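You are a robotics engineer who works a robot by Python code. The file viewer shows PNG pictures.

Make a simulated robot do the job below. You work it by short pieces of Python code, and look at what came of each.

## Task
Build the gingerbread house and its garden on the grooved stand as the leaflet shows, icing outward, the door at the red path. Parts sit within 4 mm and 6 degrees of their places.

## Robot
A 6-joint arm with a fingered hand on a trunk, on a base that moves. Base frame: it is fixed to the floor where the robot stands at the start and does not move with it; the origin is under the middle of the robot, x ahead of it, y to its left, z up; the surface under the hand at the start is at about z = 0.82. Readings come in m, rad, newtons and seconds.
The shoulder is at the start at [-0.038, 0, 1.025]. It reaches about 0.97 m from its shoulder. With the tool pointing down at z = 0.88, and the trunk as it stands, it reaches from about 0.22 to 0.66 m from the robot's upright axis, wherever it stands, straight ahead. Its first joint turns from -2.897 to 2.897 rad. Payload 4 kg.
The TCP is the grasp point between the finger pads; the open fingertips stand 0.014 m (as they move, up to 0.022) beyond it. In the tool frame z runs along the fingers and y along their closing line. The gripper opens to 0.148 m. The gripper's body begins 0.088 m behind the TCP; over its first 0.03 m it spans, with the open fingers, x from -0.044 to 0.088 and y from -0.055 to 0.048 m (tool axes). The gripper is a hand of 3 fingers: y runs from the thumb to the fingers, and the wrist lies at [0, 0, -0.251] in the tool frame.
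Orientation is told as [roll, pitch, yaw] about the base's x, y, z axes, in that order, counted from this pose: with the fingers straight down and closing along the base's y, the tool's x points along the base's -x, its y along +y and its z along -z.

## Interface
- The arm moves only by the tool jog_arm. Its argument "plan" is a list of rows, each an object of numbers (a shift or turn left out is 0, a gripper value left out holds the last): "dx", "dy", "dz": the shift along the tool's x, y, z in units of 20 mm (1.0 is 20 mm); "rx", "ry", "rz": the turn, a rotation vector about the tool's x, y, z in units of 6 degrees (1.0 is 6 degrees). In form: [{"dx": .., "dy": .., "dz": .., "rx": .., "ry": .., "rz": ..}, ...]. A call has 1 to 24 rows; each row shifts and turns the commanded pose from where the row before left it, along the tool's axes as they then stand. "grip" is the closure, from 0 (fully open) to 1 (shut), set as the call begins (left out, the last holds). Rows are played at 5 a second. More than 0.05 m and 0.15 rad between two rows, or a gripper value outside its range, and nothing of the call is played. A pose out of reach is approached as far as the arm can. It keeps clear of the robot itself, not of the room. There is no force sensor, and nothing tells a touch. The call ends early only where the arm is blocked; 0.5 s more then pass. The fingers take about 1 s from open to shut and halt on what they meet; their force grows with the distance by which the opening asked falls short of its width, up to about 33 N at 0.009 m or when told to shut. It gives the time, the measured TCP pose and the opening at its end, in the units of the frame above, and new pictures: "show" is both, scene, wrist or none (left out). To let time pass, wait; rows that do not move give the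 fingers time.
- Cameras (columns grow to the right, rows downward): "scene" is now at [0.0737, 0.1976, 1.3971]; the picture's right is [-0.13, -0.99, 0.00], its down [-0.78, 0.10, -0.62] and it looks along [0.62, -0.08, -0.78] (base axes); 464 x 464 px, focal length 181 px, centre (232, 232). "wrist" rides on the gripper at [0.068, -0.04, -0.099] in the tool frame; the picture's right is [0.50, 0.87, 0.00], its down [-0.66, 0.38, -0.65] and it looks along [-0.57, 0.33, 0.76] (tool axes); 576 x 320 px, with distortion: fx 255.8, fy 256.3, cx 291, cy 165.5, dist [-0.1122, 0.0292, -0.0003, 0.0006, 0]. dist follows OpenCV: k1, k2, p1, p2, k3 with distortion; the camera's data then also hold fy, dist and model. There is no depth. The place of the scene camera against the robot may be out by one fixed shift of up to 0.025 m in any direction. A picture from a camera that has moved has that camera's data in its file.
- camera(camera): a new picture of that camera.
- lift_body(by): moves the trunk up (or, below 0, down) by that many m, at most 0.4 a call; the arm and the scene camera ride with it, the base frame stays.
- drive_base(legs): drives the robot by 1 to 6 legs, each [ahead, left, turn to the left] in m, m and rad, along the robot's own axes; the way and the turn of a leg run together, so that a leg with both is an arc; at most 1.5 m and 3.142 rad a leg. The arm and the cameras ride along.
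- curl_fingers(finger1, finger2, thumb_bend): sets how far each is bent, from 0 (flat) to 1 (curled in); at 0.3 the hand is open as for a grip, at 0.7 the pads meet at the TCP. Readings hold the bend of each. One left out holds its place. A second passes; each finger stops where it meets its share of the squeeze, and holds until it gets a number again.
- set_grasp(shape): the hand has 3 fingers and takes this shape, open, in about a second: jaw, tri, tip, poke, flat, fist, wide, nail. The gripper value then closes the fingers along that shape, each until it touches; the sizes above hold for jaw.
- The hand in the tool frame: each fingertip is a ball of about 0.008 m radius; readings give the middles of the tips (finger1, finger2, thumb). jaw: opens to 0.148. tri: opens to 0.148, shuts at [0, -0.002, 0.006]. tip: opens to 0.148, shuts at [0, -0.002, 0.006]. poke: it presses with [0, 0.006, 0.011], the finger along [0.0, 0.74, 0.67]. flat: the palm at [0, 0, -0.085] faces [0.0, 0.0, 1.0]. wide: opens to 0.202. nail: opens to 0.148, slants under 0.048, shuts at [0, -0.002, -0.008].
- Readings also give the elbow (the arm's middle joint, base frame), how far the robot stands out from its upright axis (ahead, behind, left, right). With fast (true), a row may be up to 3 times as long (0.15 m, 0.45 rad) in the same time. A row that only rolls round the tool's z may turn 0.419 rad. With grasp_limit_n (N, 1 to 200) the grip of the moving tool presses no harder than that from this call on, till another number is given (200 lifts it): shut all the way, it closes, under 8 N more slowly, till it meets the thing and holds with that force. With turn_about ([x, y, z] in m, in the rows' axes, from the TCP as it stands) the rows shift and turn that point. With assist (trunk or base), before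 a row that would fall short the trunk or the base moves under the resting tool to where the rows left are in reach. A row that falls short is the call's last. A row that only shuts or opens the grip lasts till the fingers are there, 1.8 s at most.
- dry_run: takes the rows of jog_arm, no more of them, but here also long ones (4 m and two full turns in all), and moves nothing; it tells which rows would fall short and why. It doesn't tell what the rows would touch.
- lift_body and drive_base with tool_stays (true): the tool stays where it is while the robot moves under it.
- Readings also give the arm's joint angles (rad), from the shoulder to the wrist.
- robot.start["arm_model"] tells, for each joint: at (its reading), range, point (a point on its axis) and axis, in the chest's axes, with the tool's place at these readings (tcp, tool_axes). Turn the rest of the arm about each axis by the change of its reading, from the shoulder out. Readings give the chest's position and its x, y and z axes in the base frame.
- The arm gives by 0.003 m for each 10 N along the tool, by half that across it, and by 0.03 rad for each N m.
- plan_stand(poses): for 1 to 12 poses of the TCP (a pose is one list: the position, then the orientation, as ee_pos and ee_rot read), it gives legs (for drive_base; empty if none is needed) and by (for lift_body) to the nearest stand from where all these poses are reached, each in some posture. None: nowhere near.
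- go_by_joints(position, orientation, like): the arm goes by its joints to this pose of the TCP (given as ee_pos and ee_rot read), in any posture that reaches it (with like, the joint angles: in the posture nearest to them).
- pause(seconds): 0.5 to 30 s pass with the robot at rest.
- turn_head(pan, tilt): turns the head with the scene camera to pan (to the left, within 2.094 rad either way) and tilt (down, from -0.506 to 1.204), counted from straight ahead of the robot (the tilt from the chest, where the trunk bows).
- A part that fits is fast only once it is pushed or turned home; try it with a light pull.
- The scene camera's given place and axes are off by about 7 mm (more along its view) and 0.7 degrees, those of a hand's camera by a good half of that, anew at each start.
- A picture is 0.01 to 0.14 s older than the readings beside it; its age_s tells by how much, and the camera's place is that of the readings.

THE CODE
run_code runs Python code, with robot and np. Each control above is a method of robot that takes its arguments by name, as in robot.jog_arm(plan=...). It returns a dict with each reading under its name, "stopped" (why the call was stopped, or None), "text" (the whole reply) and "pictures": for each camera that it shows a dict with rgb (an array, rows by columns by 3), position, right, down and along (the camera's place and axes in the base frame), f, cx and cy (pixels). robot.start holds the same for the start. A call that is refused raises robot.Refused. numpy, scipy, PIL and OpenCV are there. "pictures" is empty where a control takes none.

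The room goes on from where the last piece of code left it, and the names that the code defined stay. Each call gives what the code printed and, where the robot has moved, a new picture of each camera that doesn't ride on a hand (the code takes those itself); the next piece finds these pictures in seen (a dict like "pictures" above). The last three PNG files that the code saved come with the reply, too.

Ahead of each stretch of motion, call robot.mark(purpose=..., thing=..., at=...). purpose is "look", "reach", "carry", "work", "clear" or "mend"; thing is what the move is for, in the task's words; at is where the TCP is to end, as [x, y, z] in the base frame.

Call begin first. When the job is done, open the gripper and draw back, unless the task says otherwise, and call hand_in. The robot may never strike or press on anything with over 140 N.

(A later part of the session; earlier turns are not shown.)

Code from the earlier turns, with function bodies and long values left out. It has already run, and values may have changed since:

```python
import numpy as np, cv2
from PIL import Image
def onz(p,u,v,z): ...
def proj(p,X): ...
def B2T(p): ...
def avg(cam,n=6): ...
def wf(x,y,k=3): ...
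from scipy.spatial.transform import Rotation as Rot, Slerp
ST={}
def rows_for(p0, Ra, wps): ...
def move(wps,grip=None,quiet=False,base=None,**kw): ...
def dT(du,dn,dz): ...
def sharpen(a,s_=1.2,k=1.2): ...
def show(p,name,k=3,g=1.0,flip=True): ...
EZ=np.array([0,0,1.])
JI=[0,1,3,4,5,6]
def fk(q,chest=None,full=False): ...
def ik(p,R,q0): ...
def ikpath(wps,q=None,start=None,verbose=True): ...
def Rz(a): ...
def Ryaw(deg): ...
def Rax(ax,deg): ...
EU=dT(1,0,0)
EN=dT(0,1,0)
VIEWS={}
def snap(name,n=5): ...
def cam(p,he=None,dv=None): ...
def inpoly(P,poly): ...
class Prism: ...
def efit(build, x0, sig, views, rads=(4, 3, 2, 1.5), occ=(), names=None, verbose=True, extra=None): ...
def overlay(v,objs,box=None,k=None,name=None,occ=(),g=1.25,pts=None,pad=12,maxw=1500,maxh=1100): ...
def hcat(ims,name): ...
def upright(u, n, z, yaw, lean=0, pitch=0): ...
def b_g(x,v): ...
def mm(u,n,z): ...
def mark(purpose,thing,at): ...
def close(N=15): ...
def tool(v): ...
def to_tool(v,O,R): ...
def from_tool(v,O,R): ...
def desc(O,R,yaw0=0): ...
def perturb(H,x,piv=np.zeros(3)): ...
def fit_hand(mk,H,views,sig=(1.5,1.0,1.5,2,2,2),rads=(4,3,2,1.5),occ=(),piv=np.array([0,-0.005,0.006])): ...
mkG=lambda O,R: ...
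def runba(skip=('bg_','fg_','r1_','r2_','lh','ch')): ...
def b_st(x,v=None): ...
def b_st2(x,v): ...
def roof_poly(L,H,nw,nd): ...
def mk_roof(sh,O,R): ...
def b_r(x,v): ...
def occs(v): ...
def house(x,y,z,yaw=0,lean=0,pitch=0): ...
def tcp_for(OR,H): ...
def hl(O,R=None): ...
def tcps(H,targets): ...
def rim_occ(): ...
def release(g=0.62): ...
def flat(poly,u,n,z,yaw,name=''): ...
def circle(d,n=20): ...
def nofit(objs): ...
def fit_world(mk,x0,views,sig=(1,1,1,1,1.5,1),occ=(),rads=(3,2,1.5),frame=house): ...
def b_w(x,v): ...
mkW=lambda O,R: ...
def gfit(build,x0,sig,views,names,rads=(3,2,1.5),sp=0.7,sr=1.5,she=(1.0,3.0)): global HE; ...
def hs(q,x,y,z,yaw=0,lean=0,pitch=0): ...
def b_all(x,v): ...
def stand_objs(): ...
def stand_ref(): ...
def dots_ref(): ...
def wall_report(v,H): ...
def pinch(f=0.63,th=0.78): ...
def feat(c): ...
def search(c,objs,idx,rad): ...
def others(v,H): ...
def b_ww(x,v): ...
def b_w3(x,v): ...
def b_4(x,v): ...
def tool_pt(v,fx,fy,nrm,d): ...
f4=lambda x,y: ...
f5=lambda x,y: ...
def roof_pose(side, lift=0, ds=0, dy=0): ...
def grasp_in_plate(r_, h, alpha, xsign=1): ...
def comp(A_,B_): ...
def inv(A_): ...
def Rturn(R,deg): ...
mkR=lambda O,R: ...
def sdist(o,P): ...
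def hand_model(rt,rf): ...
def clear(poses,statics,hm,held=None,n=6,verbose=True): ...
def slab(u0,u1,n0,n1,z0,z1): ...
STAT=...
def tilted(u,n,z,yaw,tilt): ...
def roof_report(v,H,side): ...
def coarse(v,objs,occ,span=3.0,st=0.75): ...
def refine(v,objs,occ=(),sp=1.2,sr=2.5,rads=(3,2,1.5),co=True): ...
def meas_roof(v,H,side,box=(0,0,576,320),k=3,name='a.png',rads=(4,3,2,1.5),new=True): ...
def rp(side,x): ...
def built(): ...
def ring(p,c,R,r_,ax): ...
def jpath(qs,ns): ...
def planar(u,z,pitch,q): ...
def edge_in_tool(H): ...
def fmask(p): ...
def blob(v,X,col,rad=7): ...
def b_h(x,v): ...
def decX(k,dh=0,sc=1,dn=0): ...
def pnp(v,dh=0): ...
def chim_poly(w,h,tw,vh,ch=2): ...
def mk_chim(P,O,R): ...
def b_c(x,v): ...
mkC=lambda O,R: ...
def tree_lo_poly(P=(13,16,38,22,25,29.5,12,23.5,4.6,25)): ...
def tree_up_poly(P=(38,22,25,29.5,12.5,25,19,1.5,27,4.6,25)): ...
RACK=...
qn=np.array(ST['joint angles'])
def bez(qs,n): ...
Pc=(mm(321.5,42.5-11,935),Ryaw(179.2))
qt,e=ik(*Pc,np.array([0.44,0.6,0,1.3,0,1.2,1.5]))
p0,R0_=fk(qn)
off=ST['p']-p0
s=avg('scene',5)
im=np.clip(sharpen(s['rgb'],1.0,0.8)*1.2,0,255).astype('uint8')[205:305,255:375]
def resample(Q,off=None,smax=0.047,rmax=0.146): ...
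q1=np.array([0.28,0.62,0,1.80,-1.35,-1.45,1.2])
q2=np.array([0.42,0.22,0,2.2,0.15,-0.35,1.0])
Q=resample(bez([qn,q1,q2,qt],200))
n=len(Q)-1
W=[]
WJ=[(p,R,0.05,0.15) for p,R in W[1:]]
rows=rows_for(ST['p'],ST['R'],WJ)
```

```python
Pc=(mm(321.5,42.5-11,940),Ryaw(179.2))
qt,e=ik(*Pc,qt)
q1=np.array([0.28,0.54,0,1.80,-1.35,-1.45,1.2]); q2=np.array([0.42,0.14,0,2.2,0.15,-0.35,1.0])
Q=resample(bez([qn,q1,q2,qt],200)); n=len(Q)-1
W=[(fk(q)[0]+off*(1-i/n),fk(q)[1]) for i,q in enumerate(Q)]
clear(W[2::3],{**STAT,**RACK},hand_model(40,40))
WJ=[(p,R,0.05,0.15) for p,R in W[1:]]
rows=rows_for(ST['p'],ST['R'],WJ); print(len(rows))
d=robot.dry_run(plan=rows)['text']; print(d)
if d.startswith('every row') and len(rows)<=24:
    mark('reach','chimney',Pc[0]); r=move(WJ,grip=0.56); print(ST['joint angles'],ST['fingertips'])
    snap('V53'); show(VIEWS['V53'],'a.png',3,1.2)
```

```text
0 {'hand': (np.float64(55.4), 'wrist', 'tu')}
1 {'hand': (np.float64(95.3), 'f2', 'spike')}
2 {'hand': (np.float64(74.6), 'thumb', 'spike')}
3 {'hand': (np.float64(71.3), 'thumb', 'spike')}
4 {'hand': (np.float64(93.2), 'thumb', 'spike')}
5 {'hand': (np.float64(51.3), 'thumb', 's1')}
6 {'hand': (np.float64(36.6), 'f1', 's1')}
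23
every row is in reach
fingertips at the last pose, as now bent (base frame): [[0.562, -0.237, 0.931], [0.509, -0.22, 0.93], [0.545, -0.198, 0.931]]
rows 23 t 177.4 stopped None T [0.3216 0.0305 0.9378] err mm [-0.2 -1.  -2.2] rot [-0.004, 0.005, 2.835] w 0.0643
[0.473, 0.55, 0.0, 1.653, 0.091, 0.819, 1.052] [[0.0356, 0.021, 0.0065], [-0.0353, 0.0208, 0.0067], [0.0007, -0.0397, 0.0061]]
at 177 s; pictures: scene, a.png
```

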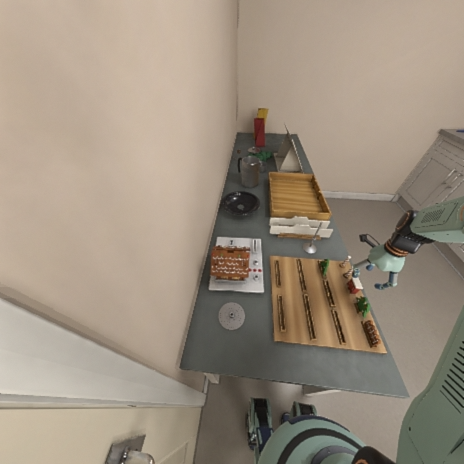

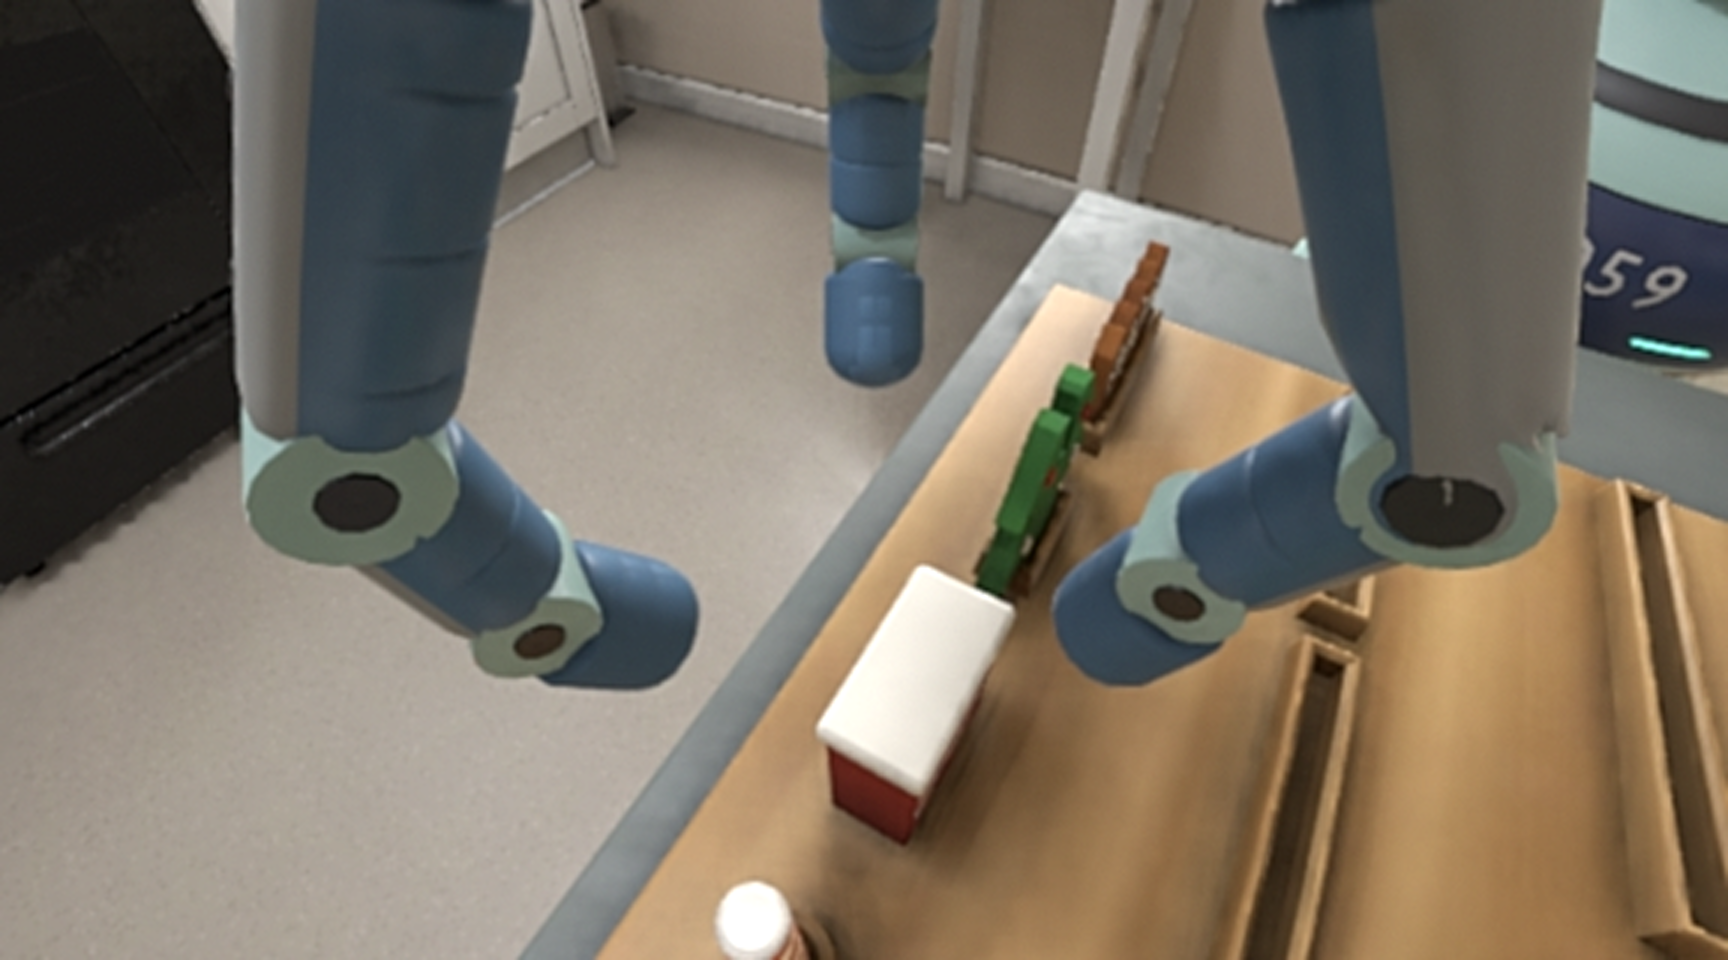

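```python
cx0=[321.5,42.5,830,-0.8, 43,47.5,21,10,14,46,25,5]
cx=efit(b_c,cx0,[2,2,0.7,1.5, 2,2,2,1.5,2,2,2,1.5],['V53','V43','V18'],rads=(5,3,2,1.5),names='u n z yaw w h t tw vh cw ct chh'.split())
hcat([overlay(v,b_c(cx,v),k=7,g=1.2) for v in ['V53','V43','V18']],'a.png')
```

```text
{'V53': 168, 'V43': 90, 'V18': 72} rms 0.43
u=320.81(0.10) n=42.66(0.08) z=829.10(0.45) yaw=-0.82(0.26) w=43.92(0.26) h=47.65(0.54) t=21.05(0.34) tw=9.72(0.79) vh=13.33(1.04) cw=47.42(0.29) ct=24.93(0.15) chh=4.83(0.41)
at 177 s; pictures: a.png
```

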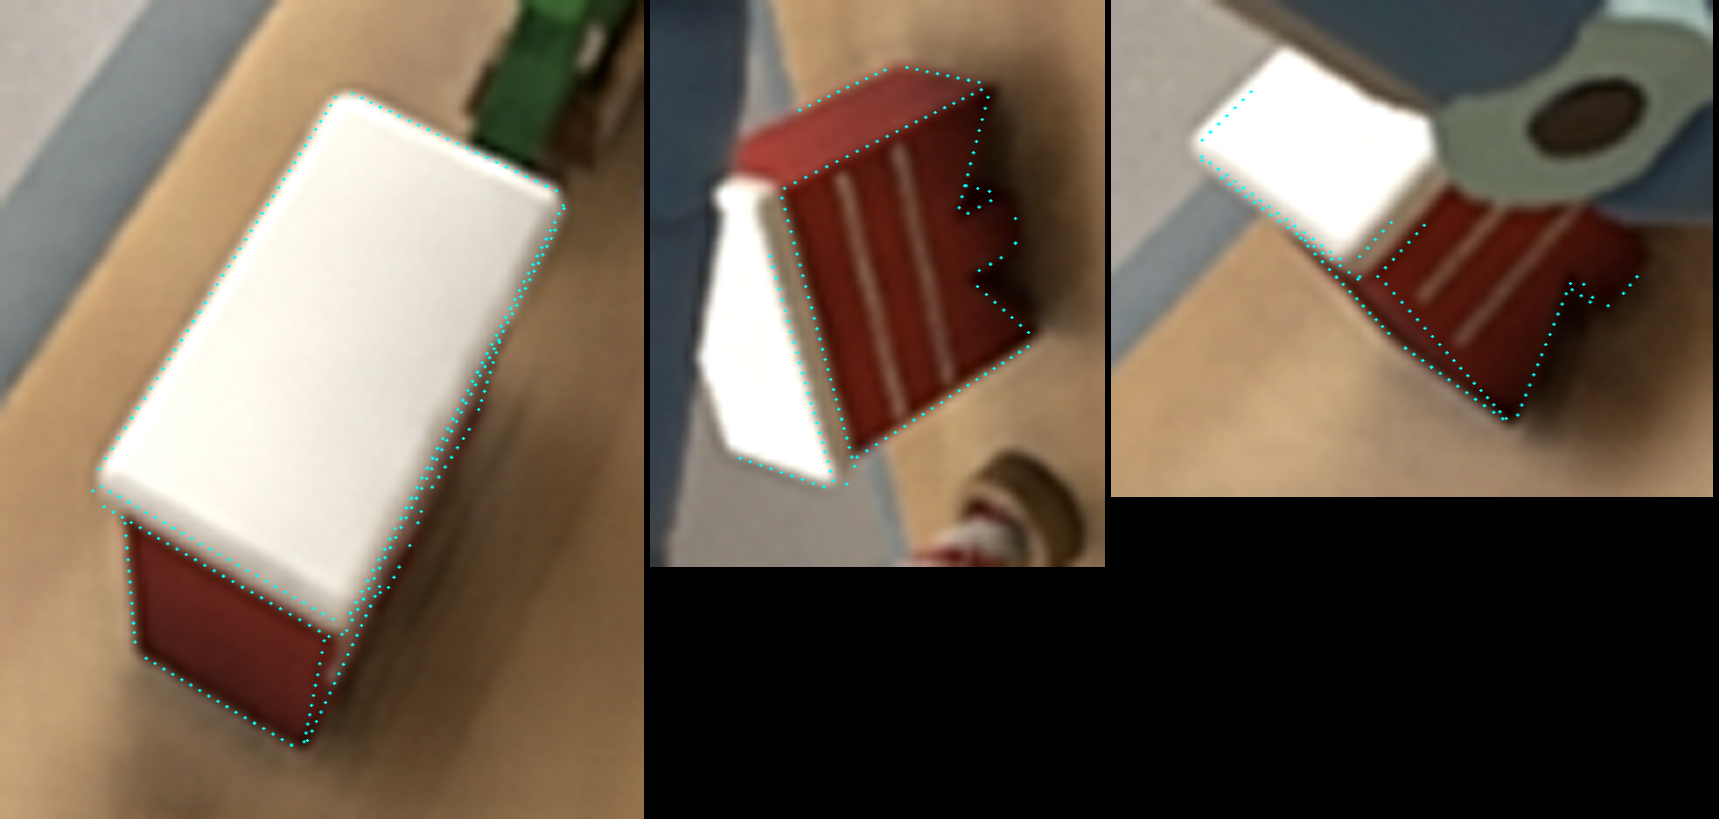

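```python
CH=list(cx[4:]); CH[4]=14
Cw=upright(*cx[:4])
Rg=Ryaw(180+cx[3]); pg=Cw[0]+[0,0,0.034]-Rg@np.array([0,-0.0095,0.006])
print(B2T(pg)*1000)
clear([tool('V53'),(pg,Rg)],{k:v for k,v in RACK.items()},hand_model(40,41))
mark('reach','chimney',pg)
move([(pg+[0,0,0.012],Rg,0.03),(pg,Rg,0.012)],base=tool('V53'),grasp_limit_n=18)
snap('V54')
x=fit_world(mkC,cx[:4].tolist()+[0,0],['V54'],sig=(1.5,1.5,1.5,1,0.5,0.5),frame=upright,rads=(5,3,2))
print('in tool',to_tool('V54',*upright(*x))[0]*1000)
overlay('V54',mkC(*upright(*x)),box=(150,90,450,300),k=5,name='a.png');
```

```text
[320.67569772  33.16276412 869.10492998]
0 {'hand': (np.float64(11.6), 'thumb', 'ch')}
rows 3 t 178.3 stopped None T [0.3215 0.0342 0.871 ] err mm [1.1 0.7 1.9] rot [-0.004, 0.005, 2.835] w 0.0644
{'V54': 240} rms 0.20
x=321.19(1.28) y=41.11(0.52) z=829.19(0.75) yaw=-0.69(0.49) lean=0.06(0.47) pitch=-0.02(0.49)
in tool [-0.45168194 -7.54551026 39.41167471]
a.png box (150, 90, 450, 300) k 5
at 178 s; pictures: scene, a.png
```

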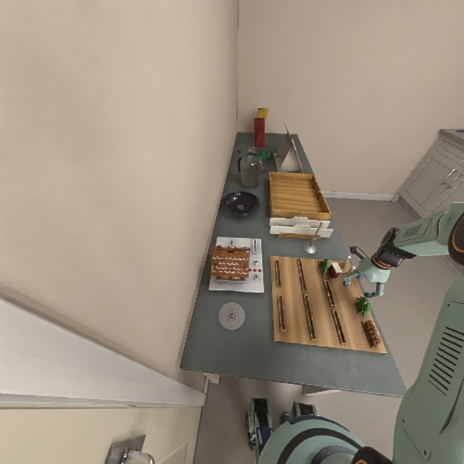

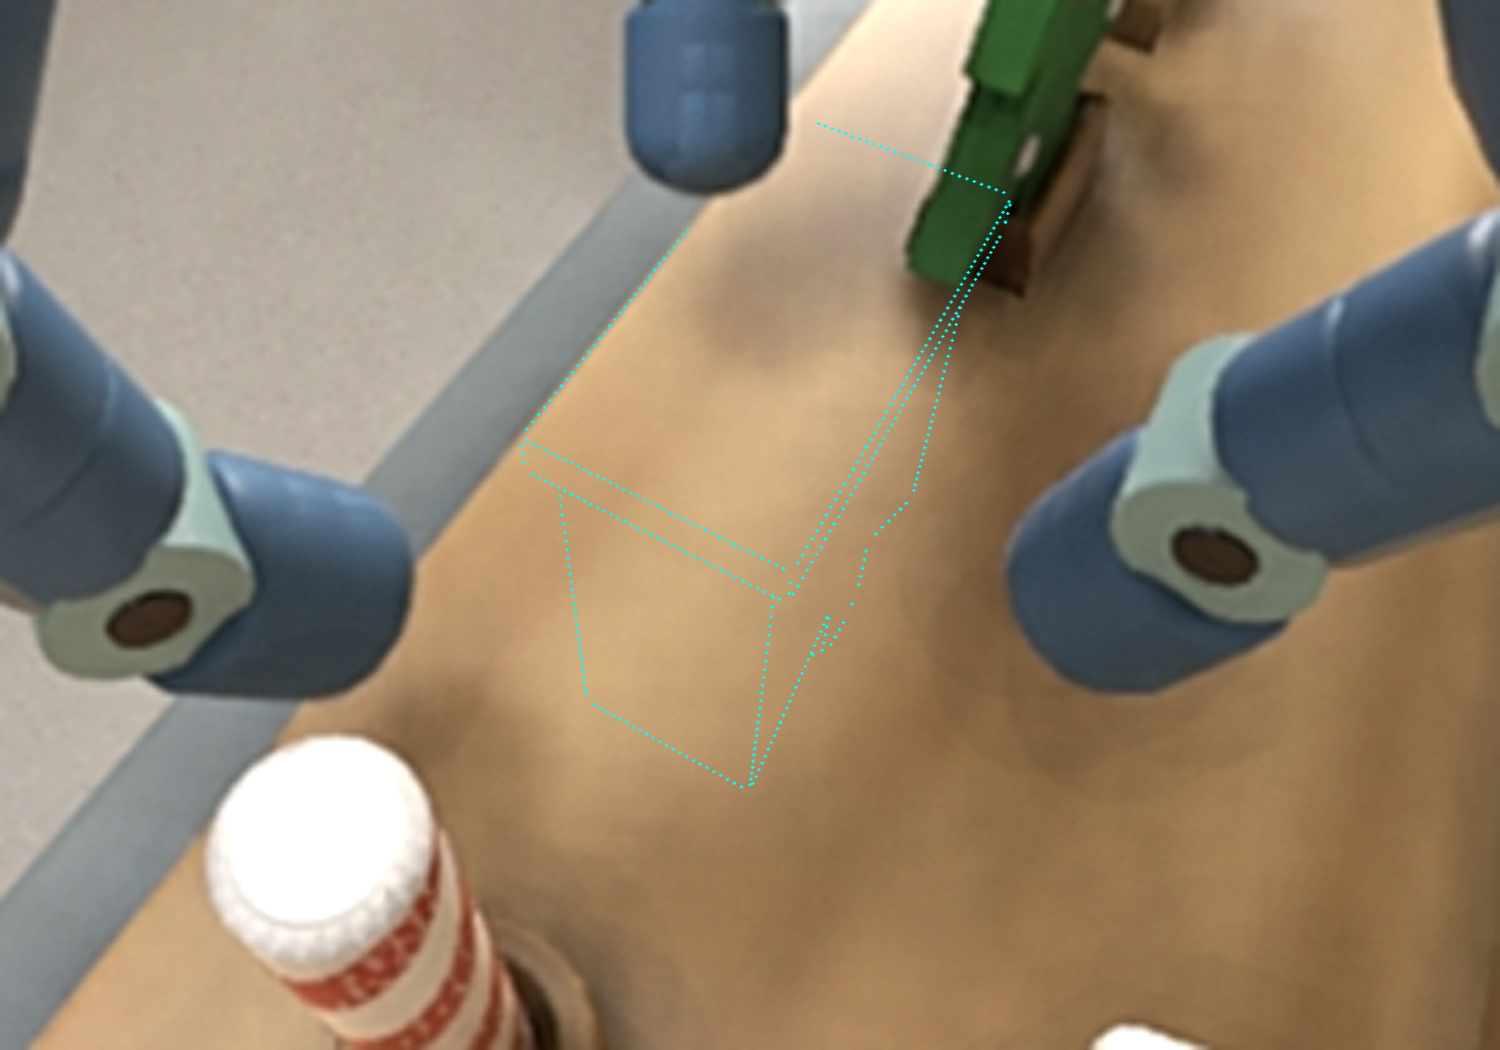

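```python
s=avg('scene',6); S7=s
im=np.clip(sharpen(s['rgb'],1.0,0.8)*1.2,0,255).astype('uint8')[225:345,280:420]
Image.fromarray(cv2.resize(im,None,fx=9,fy=9,interpolation=cv2.INTER_CUBIC)).save('a.png')
snap('V54b'); show(VIEWS['V54b'],'b.png',3,1.2)
print(ST['t'])
```

```text
178.3
at 178 s; pictures: a.png, b.png
```

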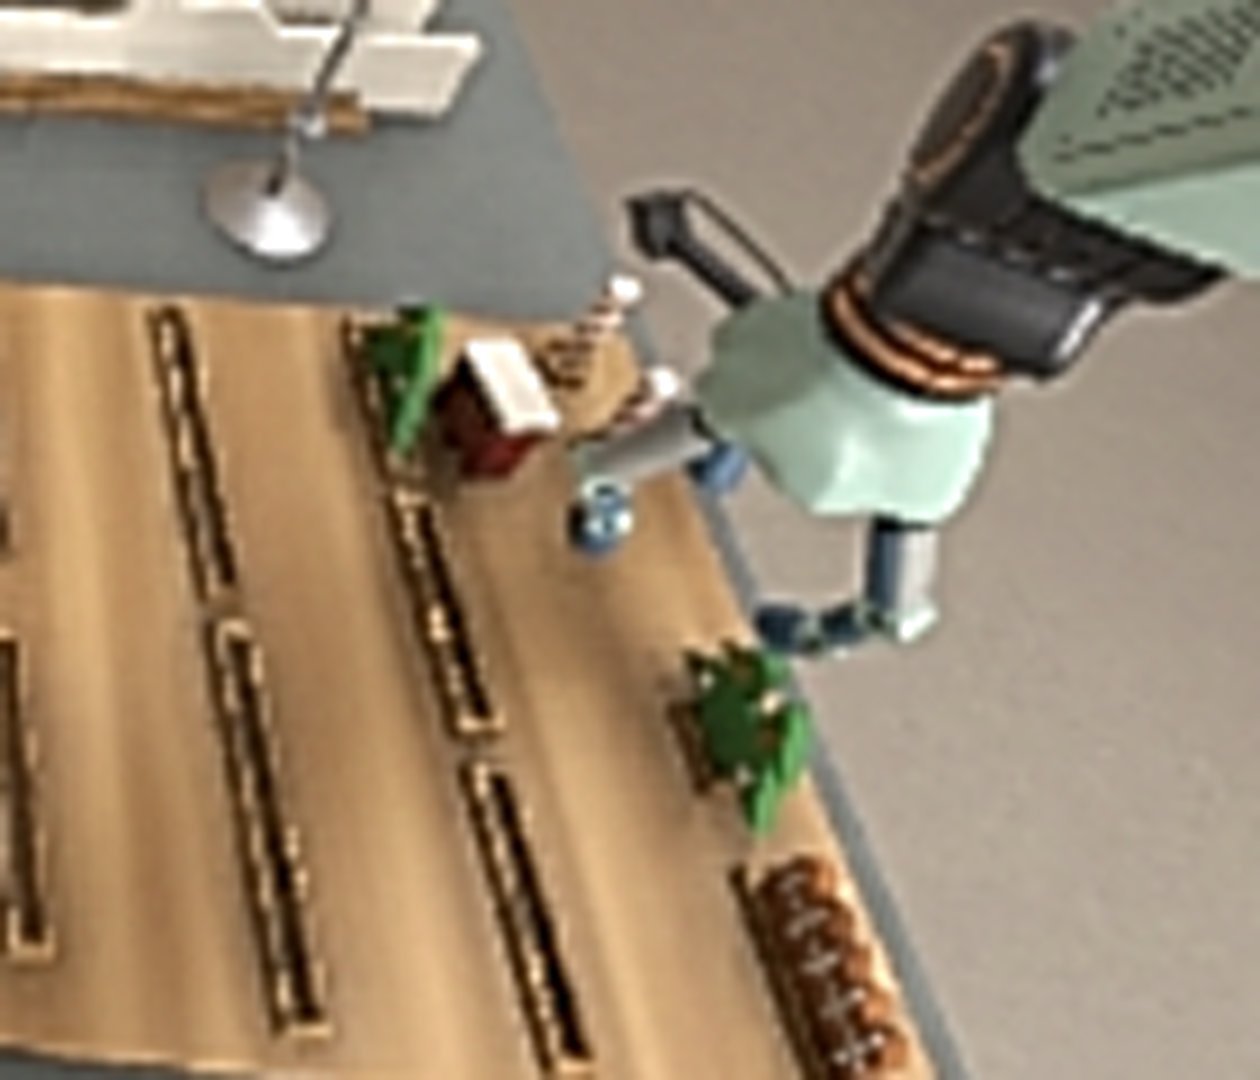

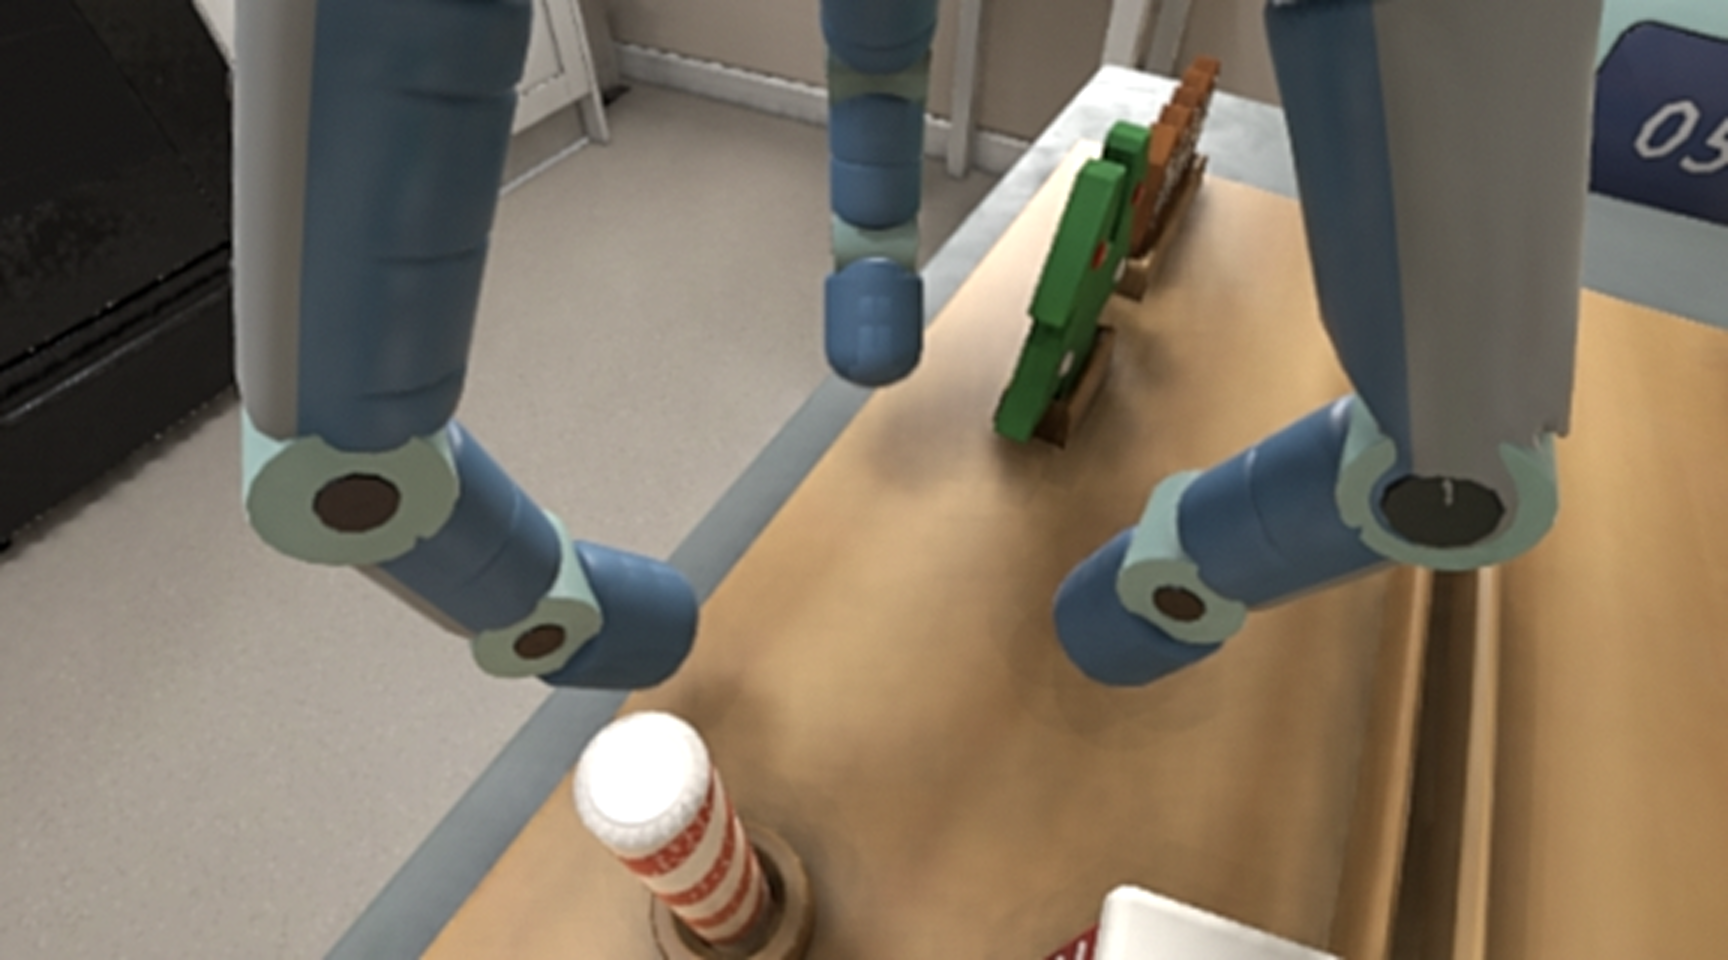

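```python
c=cam(VIEWS['V54b'])
for q in ((1115,884),(1335,958),(1095,958)):
    print((B2T(onz(c,*wf(*q),0.881))*1000).round(1))
f=lambda x,y:(280+(x+.5)/9-.5,225+(y+.5)/9-.5)
for q in ((465,343),(515,340),(557,420),(505,428)):
    print('scene',(B2T(onz(s,*f(*q),0.882))*1000).round(1))
for q,z in (((622,288),0.902),((660,380),0.902),((430,310),0.907)):
    print('scene ref',(B2T(onz(s,*f(*q),z))*1000).round(1))
```

```text
[363.8  84.8 881. ]
[360.2 107.1 881. ]
[371.4  85.3 881. ]
scene [406.8 125.3 882. ]
scene [410.8 101.9 882. ]
scene [368.7  96.3 882. ]
scene [362.2 120.4 882. ]
scene ref [430.   56.9 902. ]
scene ref [380.1  57.7 902. ]
scene ref [404.8 150.5 907. ]
at 178 s; pictures: none, as the robot has not moved
```

```python
cn=[385.2,100.9,829.2,9.2,0,0]
def stick(u,n,z=830,h=72,d=11.5):
    return Prism(circle(d,16),h/1000,mm(u,n,z+h/2),np.stack([EU,EN,EZ],1),name='cyl')
RACK['s1']=stick(382.3,41.4); RACK['s2']=stick(430,41); RACK.pop('ch',None); RACK['rack']=slab(100,460,10,360,820,830); RACK['sock']=slab(100,446,128,145,830,842)
def chim_grasp(Cw,tilt,h=37,x=0,y=-9.5):
    O,R=Cw; ex=R[:,0]; en=-R[:,2]
    yaw=np.degrees(np.arctan2(ex@EN,ex@EU)); Rg=Rax(en,-tilt)@Ryaw(180+yaw)
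    return O+ex*x/1000+[0,0,h/1000]-Rg@np.array([0,y/1000,0.006]),Rg
for tilt in (0,10,20,25,30,40):
  for h in (34,38):
    G_=chim_grasp(upright(*cn),tilt,h)
    print(tilt,h,end=' '); clear([(G_[0]-G_[1][:,2]*0.05,G_[1]),G_],RACK,hand_model(33,33),n=8)
    Hc=comp(inv(G_),upright(*cn)); Tg=tcp_for(house(0.35,0,955),Hc)
    print('     place',end=' '); clear([Tg],STAT,hand_model(33,33))
```

```text
0 34 0 {'hand': (np.float64(-4.7), 'thumb', 'tu')}
     place 0 {'hand': (np.float64(10.7), 'thumb', 'rl')}
0 38 0 {'hand': (np.float64(-3.2), 'thumb', 'tu')}
     place 0 {'hand': (np.float64(14.6), 'thumb', 'rl')}
10 34 0 {'hand': (np.float64(-1.8), 'thumb', 'tu')}
     place 0 {'hand': (np.float64(10.7), 'thumb', 'rl')}
10 38 0 {'hand': (np.float64(-1.3), 'thumb', 'tu')}
     place 0 {'hand': (np.float64(14.6), 'thumb', 'rl')}
20 34 0 {'hand': (np.float64(-0.6), 'thumb', 'tu')}
     place 0 {'hand': (np.float64(10.7), 'thumb', 'rl')}
20 38 0 {'hand': (np.float64(0.6), 'thumb', 'tu')}
     place 0 {'hand': (np.float64(14.5), 'thumb', 'rl')}
25 34 0 {'hand': (np.float64(-0.4), 'thumb', 'tu')}
     place 0 {'hand': (np.float64(10.6), 'f2', 'rl')}
25 38 0 {'hand': (np.float64(0.9), 'thumb', 'tu')}
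     place 0 {'hand': (np.float64(13.4), 'f2', 'rl')}
30 34 0 {'hand': (np.float64(-0.2), 'thumb', 'tu')}
     place 0 {'hand': (np.float64(8.2), 'f2', 'rl')}
30 38 0 {'hand': (np.float64(0.9), 'thumb', 'tu')}
     place 0 {'hand': (np.float64(11.0), 'f2', 'rl')}
40 34 0 {'hand': (np.float64(0.2), 'thumb', 'tu')}
     place 0 {'hand': (np.float64(3.3), 'f2', 'rl')}
40 38 0 {'hand': (np.float64(1.0), 'thumb', 'tu')}
     place 0 {'hand': (np.float64(6.1), 'f2', 'rl')}
at 178 s; pictures: none, as the robot has not moved
```

```python
for xx in (-4,-6,-8):
    G_=chim_grasp(upright(*cn),25,37,xx,-9.5); print(xx,end=' '); clear([(G_[0]-G_[1][:,2]*0.05,G_[1]),G_],RACK,hand_model(33,33),n=8)
G_=chim_grasp(upright(*cn),25,37,-6,-9.5); pre=(G_[0]-G_[1][:,2]*0.052,G_[1])
p0,R0_=tool('V54b'); mid=(p0+dT(-0.003,0.008,0.045),Rax(EN,-8)@Rz(np.radians(3))@R0_); mid2=(mm(338,68,925),Rax(EN,-17)@Rz(np.radians(7))@R0_)
print(B2T(pre[0])*1000)
clear([(p0,R0_),mid,mid2,pre],{**RACK,'ch':mkC(*upright(*cn))[0],'cap':mkC(*upright(*cn))[1]},hand_model(40,40),n=8)
ikpath([mid,mid2,pre]);
```

```text
-4 0 {'hand': (np.float64(2.4), 'thumb', 'tu')}
-6 0 {'hand': (np.float64(3.5), 'thumb', 'tu')}
-8 0 {'hand': (np.float64(4.7), 'thumb', 'tu')}
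[356.59950857  86.6439332  918.76585165]
0 {'hand': (np.float64(19.1), 'f2', 'tl')}
1 {'hand': (np.float64(15.0), 'f1', 's1')}
2 {'hand': (np.float64(20.9), 'f1', 's1')}
[0.318 0.041 0.914] q [0.49 0.52 1.82 0.24 0.58 0.85] err 0.0000 margin 0.75
[0.338 0.068 0.925] q [0.46 0.46 1.92 0.49 0.42 0.59] err 0.0000 margin 0.64
[0.357 0.087 0.919] q [0.46 0.47 1.97 0.98 0.37 0.07] err 0.0000 margin 0.59
at 178 s; pictures: none, as the robot has not moved
```

```python
G_=chim_grasp(upright(*cn),20,37,-7,-9.5); pre=(G_[0]-G_[1][:,2]*0.048,G_[1])
clear([pre,G_],RACK,hand_model(33,33),n=8)
mid=(p0+dT(-0.003,0.008,0.045),Rax(EN,-6)@Rz(np.radians(3))@R0_); mid2=(mm(338,68,925),Rax(EN,-13)@Rz(np.radians(7))@R0_)
mark('reach','chimney',G_[0])
move([(*mid,0.025,0.08),(*mid2,0.025,0.08),(*pre,0.02,0.08)],grip=0.66,base=tool('V54b')); print(ST['joint angles'],ST['fingertips'])
snap('V55'); show(VIEWS['V55'],'a.png',3,1.1)
x=fit_world(mkC,cn,['V55'],sig=(3,3,0.7,3,0.3,0.3),frame=upright,rads=(8,5,3,2))
overlay('V55',mkC(*upright(*x))+[RACK['tu'],RACK['tl']],k=4,name='b.png',g=1.1);
```

```text
0 {'hand': (np.float64(4.1), 'thumb', 'tu')}
rows 6 t 180.0 stopped None T [0.3617 0.0882 0.9167] err mm [ 0.4  0.7 -0.2] rot [0.005, 0.343, 3.008] w 0.0505
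[0.424, 0.494, 0.0, 1.89, 0.62, 0.41, 0.456] [[0.0275, 0.0167, 0.0056], [-0.0273, 0.0171, 0.0066], [0.0003, -0.0324, 0.0058]]
{'V55': 147} rms 0.46
x=385.72(0.26) y=100.27(0.20) z=828.79(0.40) yaw=8.20(0.28) lean=-0.10(0.21) pitch=-0.01(0.29)
b.png box (243, 0, 377, 320) k 4
at 180 s; pictures: scene, a.png, b.png
```

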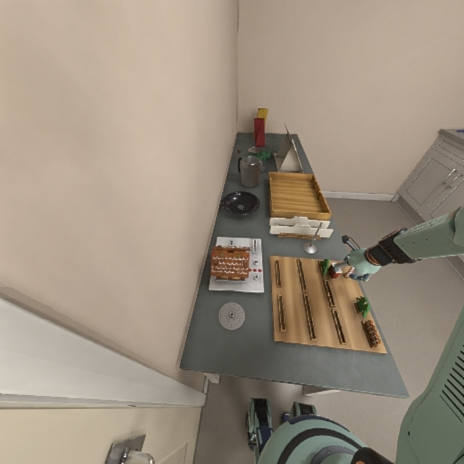

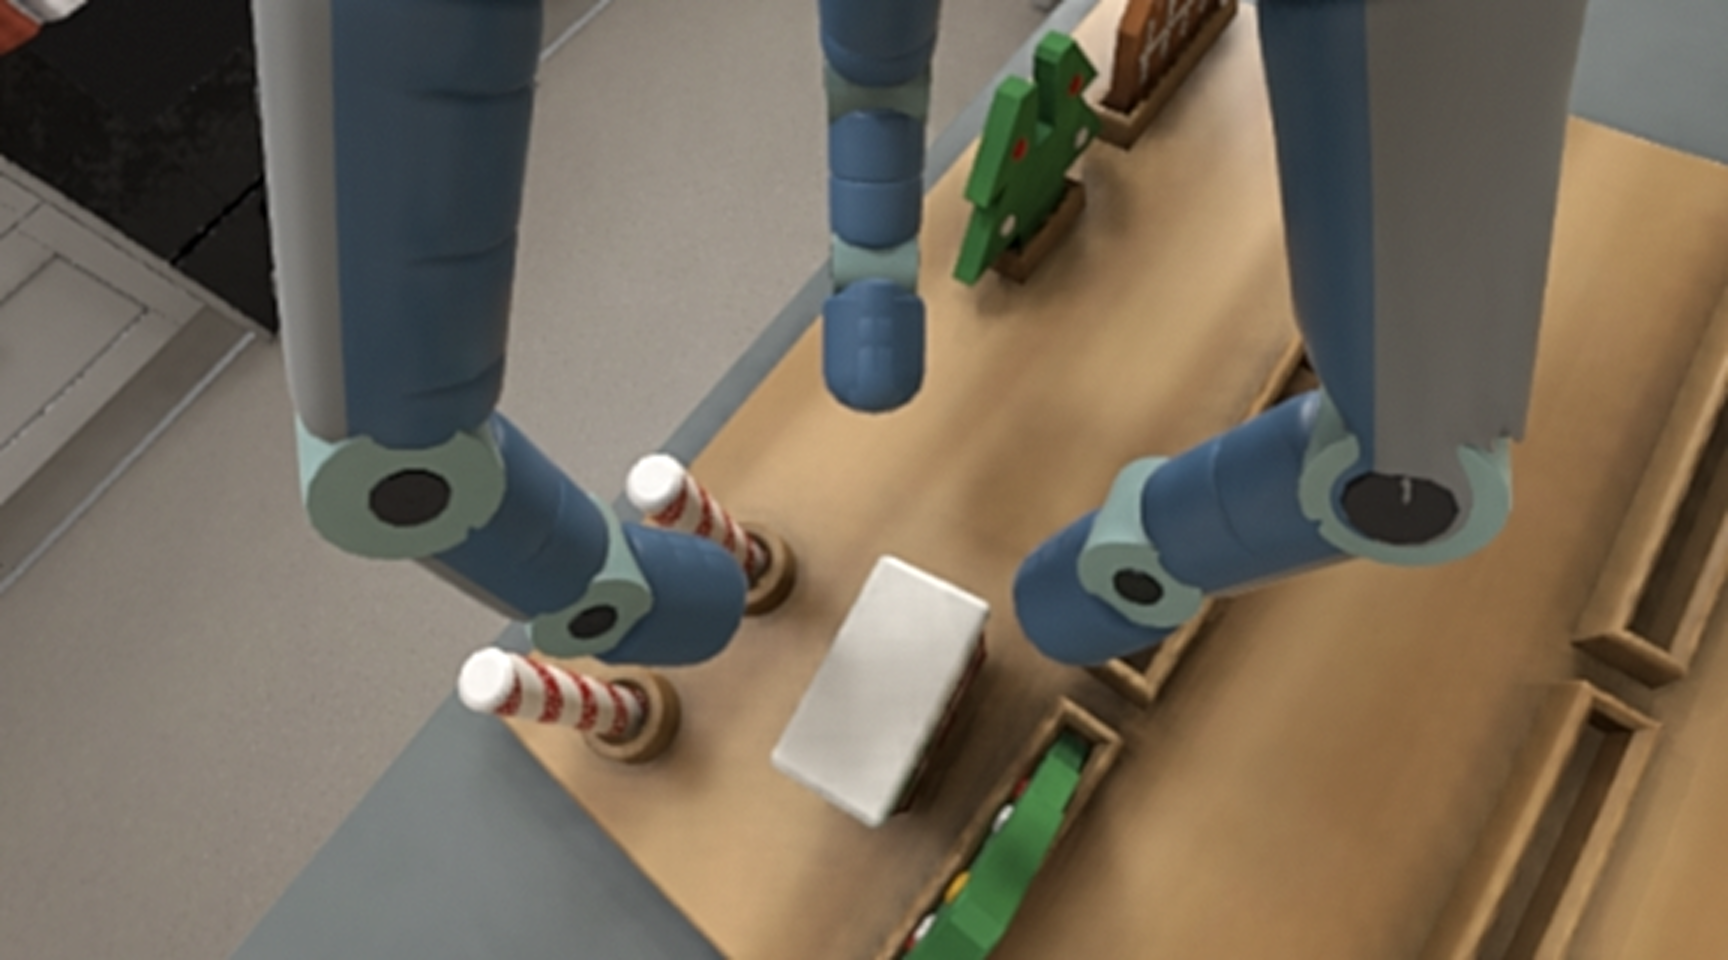

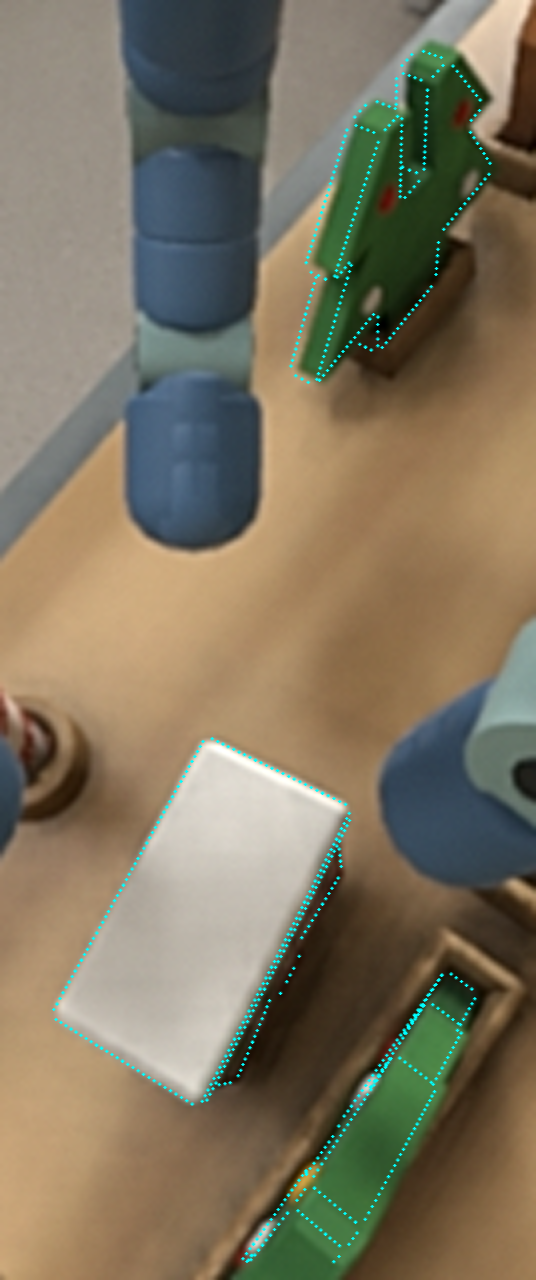

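```python
cn=list(x); cn[4]=cn[5]=0
G_=chim_grasp(upright(*cn),20,36.5,-6,-9.5)
clear([tool('V55'),G_],{**RACK,'ch':mkC(*upright(*cn))[0],'cap':mkC(*upright(*cn))[1]},hand_model(32.5,32.5),n=10)
mark('reach','chimney',G_[0])
move([(G_[0]-G_[1][:,2]*0.03,G_[1],0.02),(*G_,0.012)],base=tool('V55'),grasp_limit_n=18)
snap('V56')
x=fit_world(mkC,cn,['V56'],sig=(1.5,1.5,1.5,1,0.5,0.5),frame=upright,rads=(5,3,2))
print('in tool',to_tool('V56',*upright(*x))[0]*1000, comp(inv(G_),upright(*cn))[0]*1000)
overlay('V56',mkC(*upright(*x)),box=(150,90,450,320),k=5,name='a.png');
```

```text
0 {'hand': (np.float64(2.2), 'thumb', 'cap')}
rows 4 t 181.2 stopped None T [0.3782 0.09   0.8717] err mm [-0.8  0.5  0.8] rot [-0.001, 0.35, 2.989] w 0.0504
{'V56': 196} rms 0.55
x=384.76(0.23) y=100.04(0.19) z=829.20(0.26) yaw=7.56(0.23) lean=-0.21(0.22) pitch=-0.07(0.27)
in tool [-7.07280904 -8.54597395 41.97240366] [-6.84557951 -9.5        42.35090152]
a.png box (150, 90, 450, 320) k 5
at 181 s; pictures: scene, a.png
```

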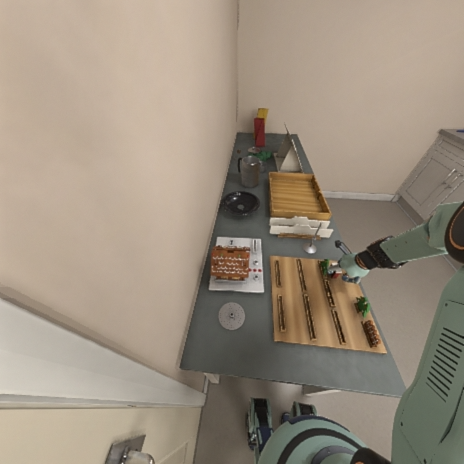

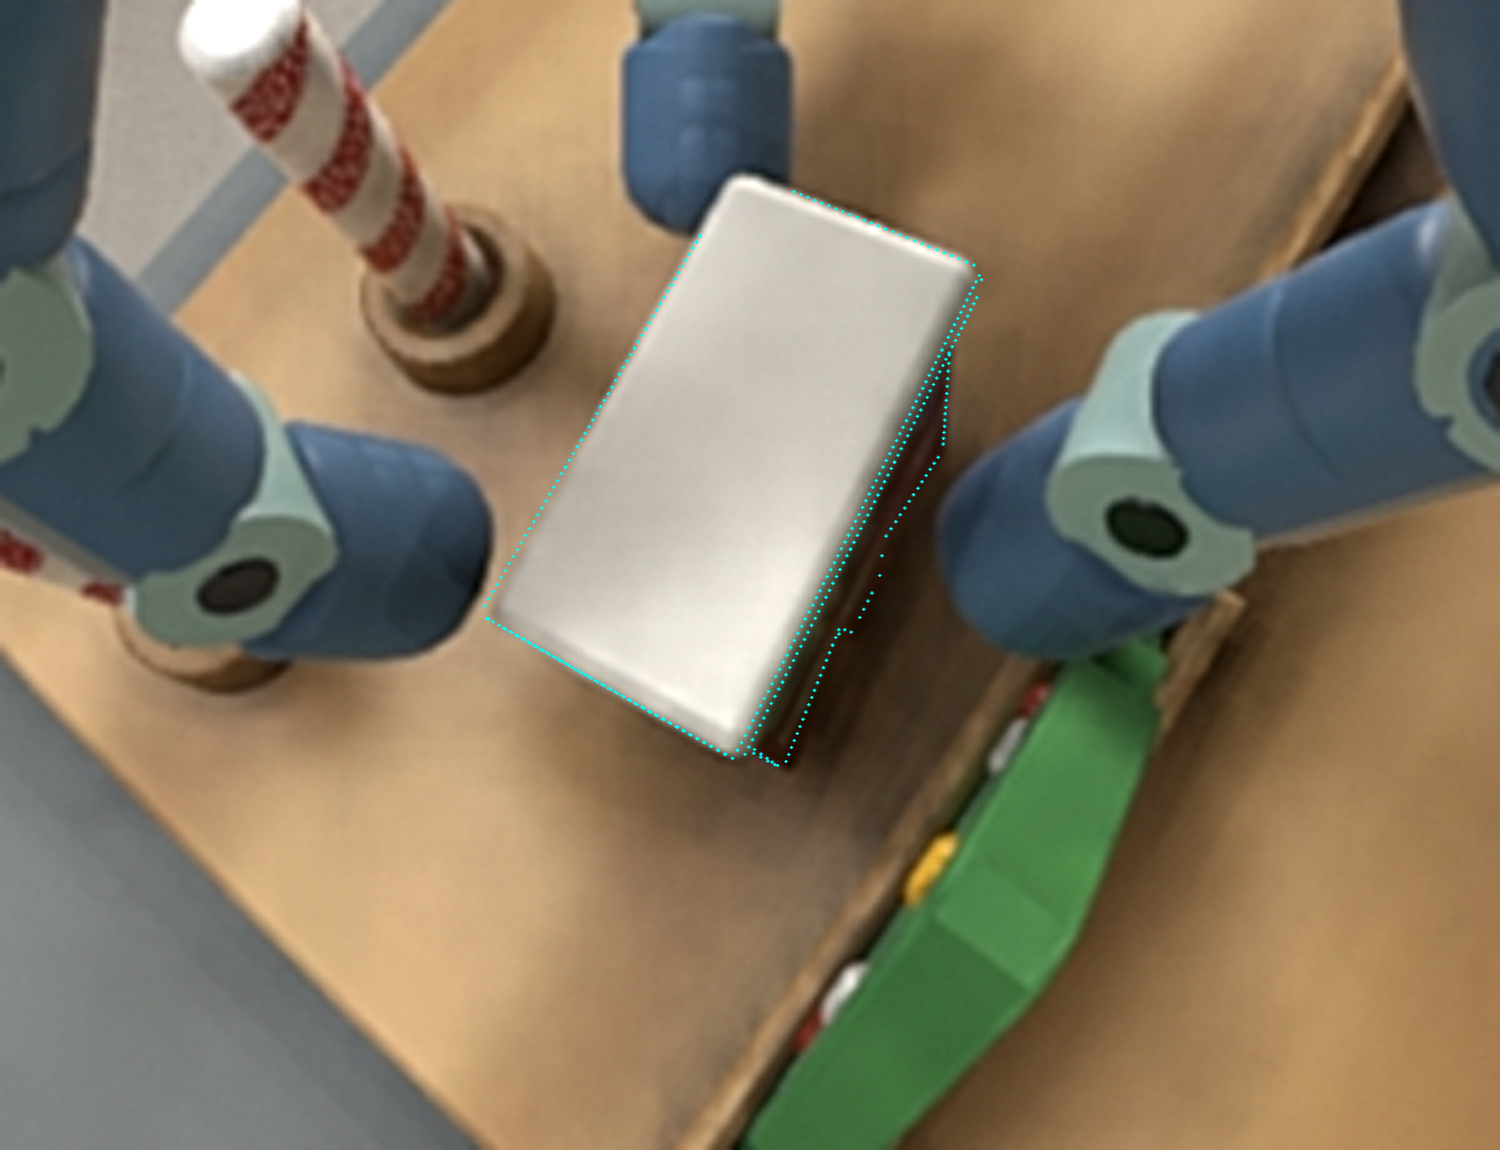

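```python
r=pinch(0.675,0.605)
snap('V57')
Hc=to_tool('V56',*upright(*x))
Hc=fit_hand(mkC,Hc,['V57'],sig=(1.5,3,1.0,3,2,3),rads=(8,5,3,2))
overlay('V57',mkC(*from_tool('V57',*Hc)),box=(150,90,450,320),k=5,name='a.png');
```

```text
pinch: w 0.0221 [0.67, 0.67, 0.6] [[0.011, 0.0065, 0.0061], [-0.011, 0.0073, 0.0062], [0.0, -0.0288, 0.0056]] None
{'V57': 150} rms 0.54
x=-0.59(0.40) y=-0.44(0.08) z=-0.22(0.28) rx=-4.38(0.19) ry=-2.30(1.18) rz=-2.15(0.24)
 in hand [-9.2 -5.9 41.6] | world u,n,z=[382.8  97.  828.9] yaw 7.97 lean -5.08 pitch -2.31
a.png box (150, 90, 450, 320) k 5
at 182 s; pictures: scene, a.png
```

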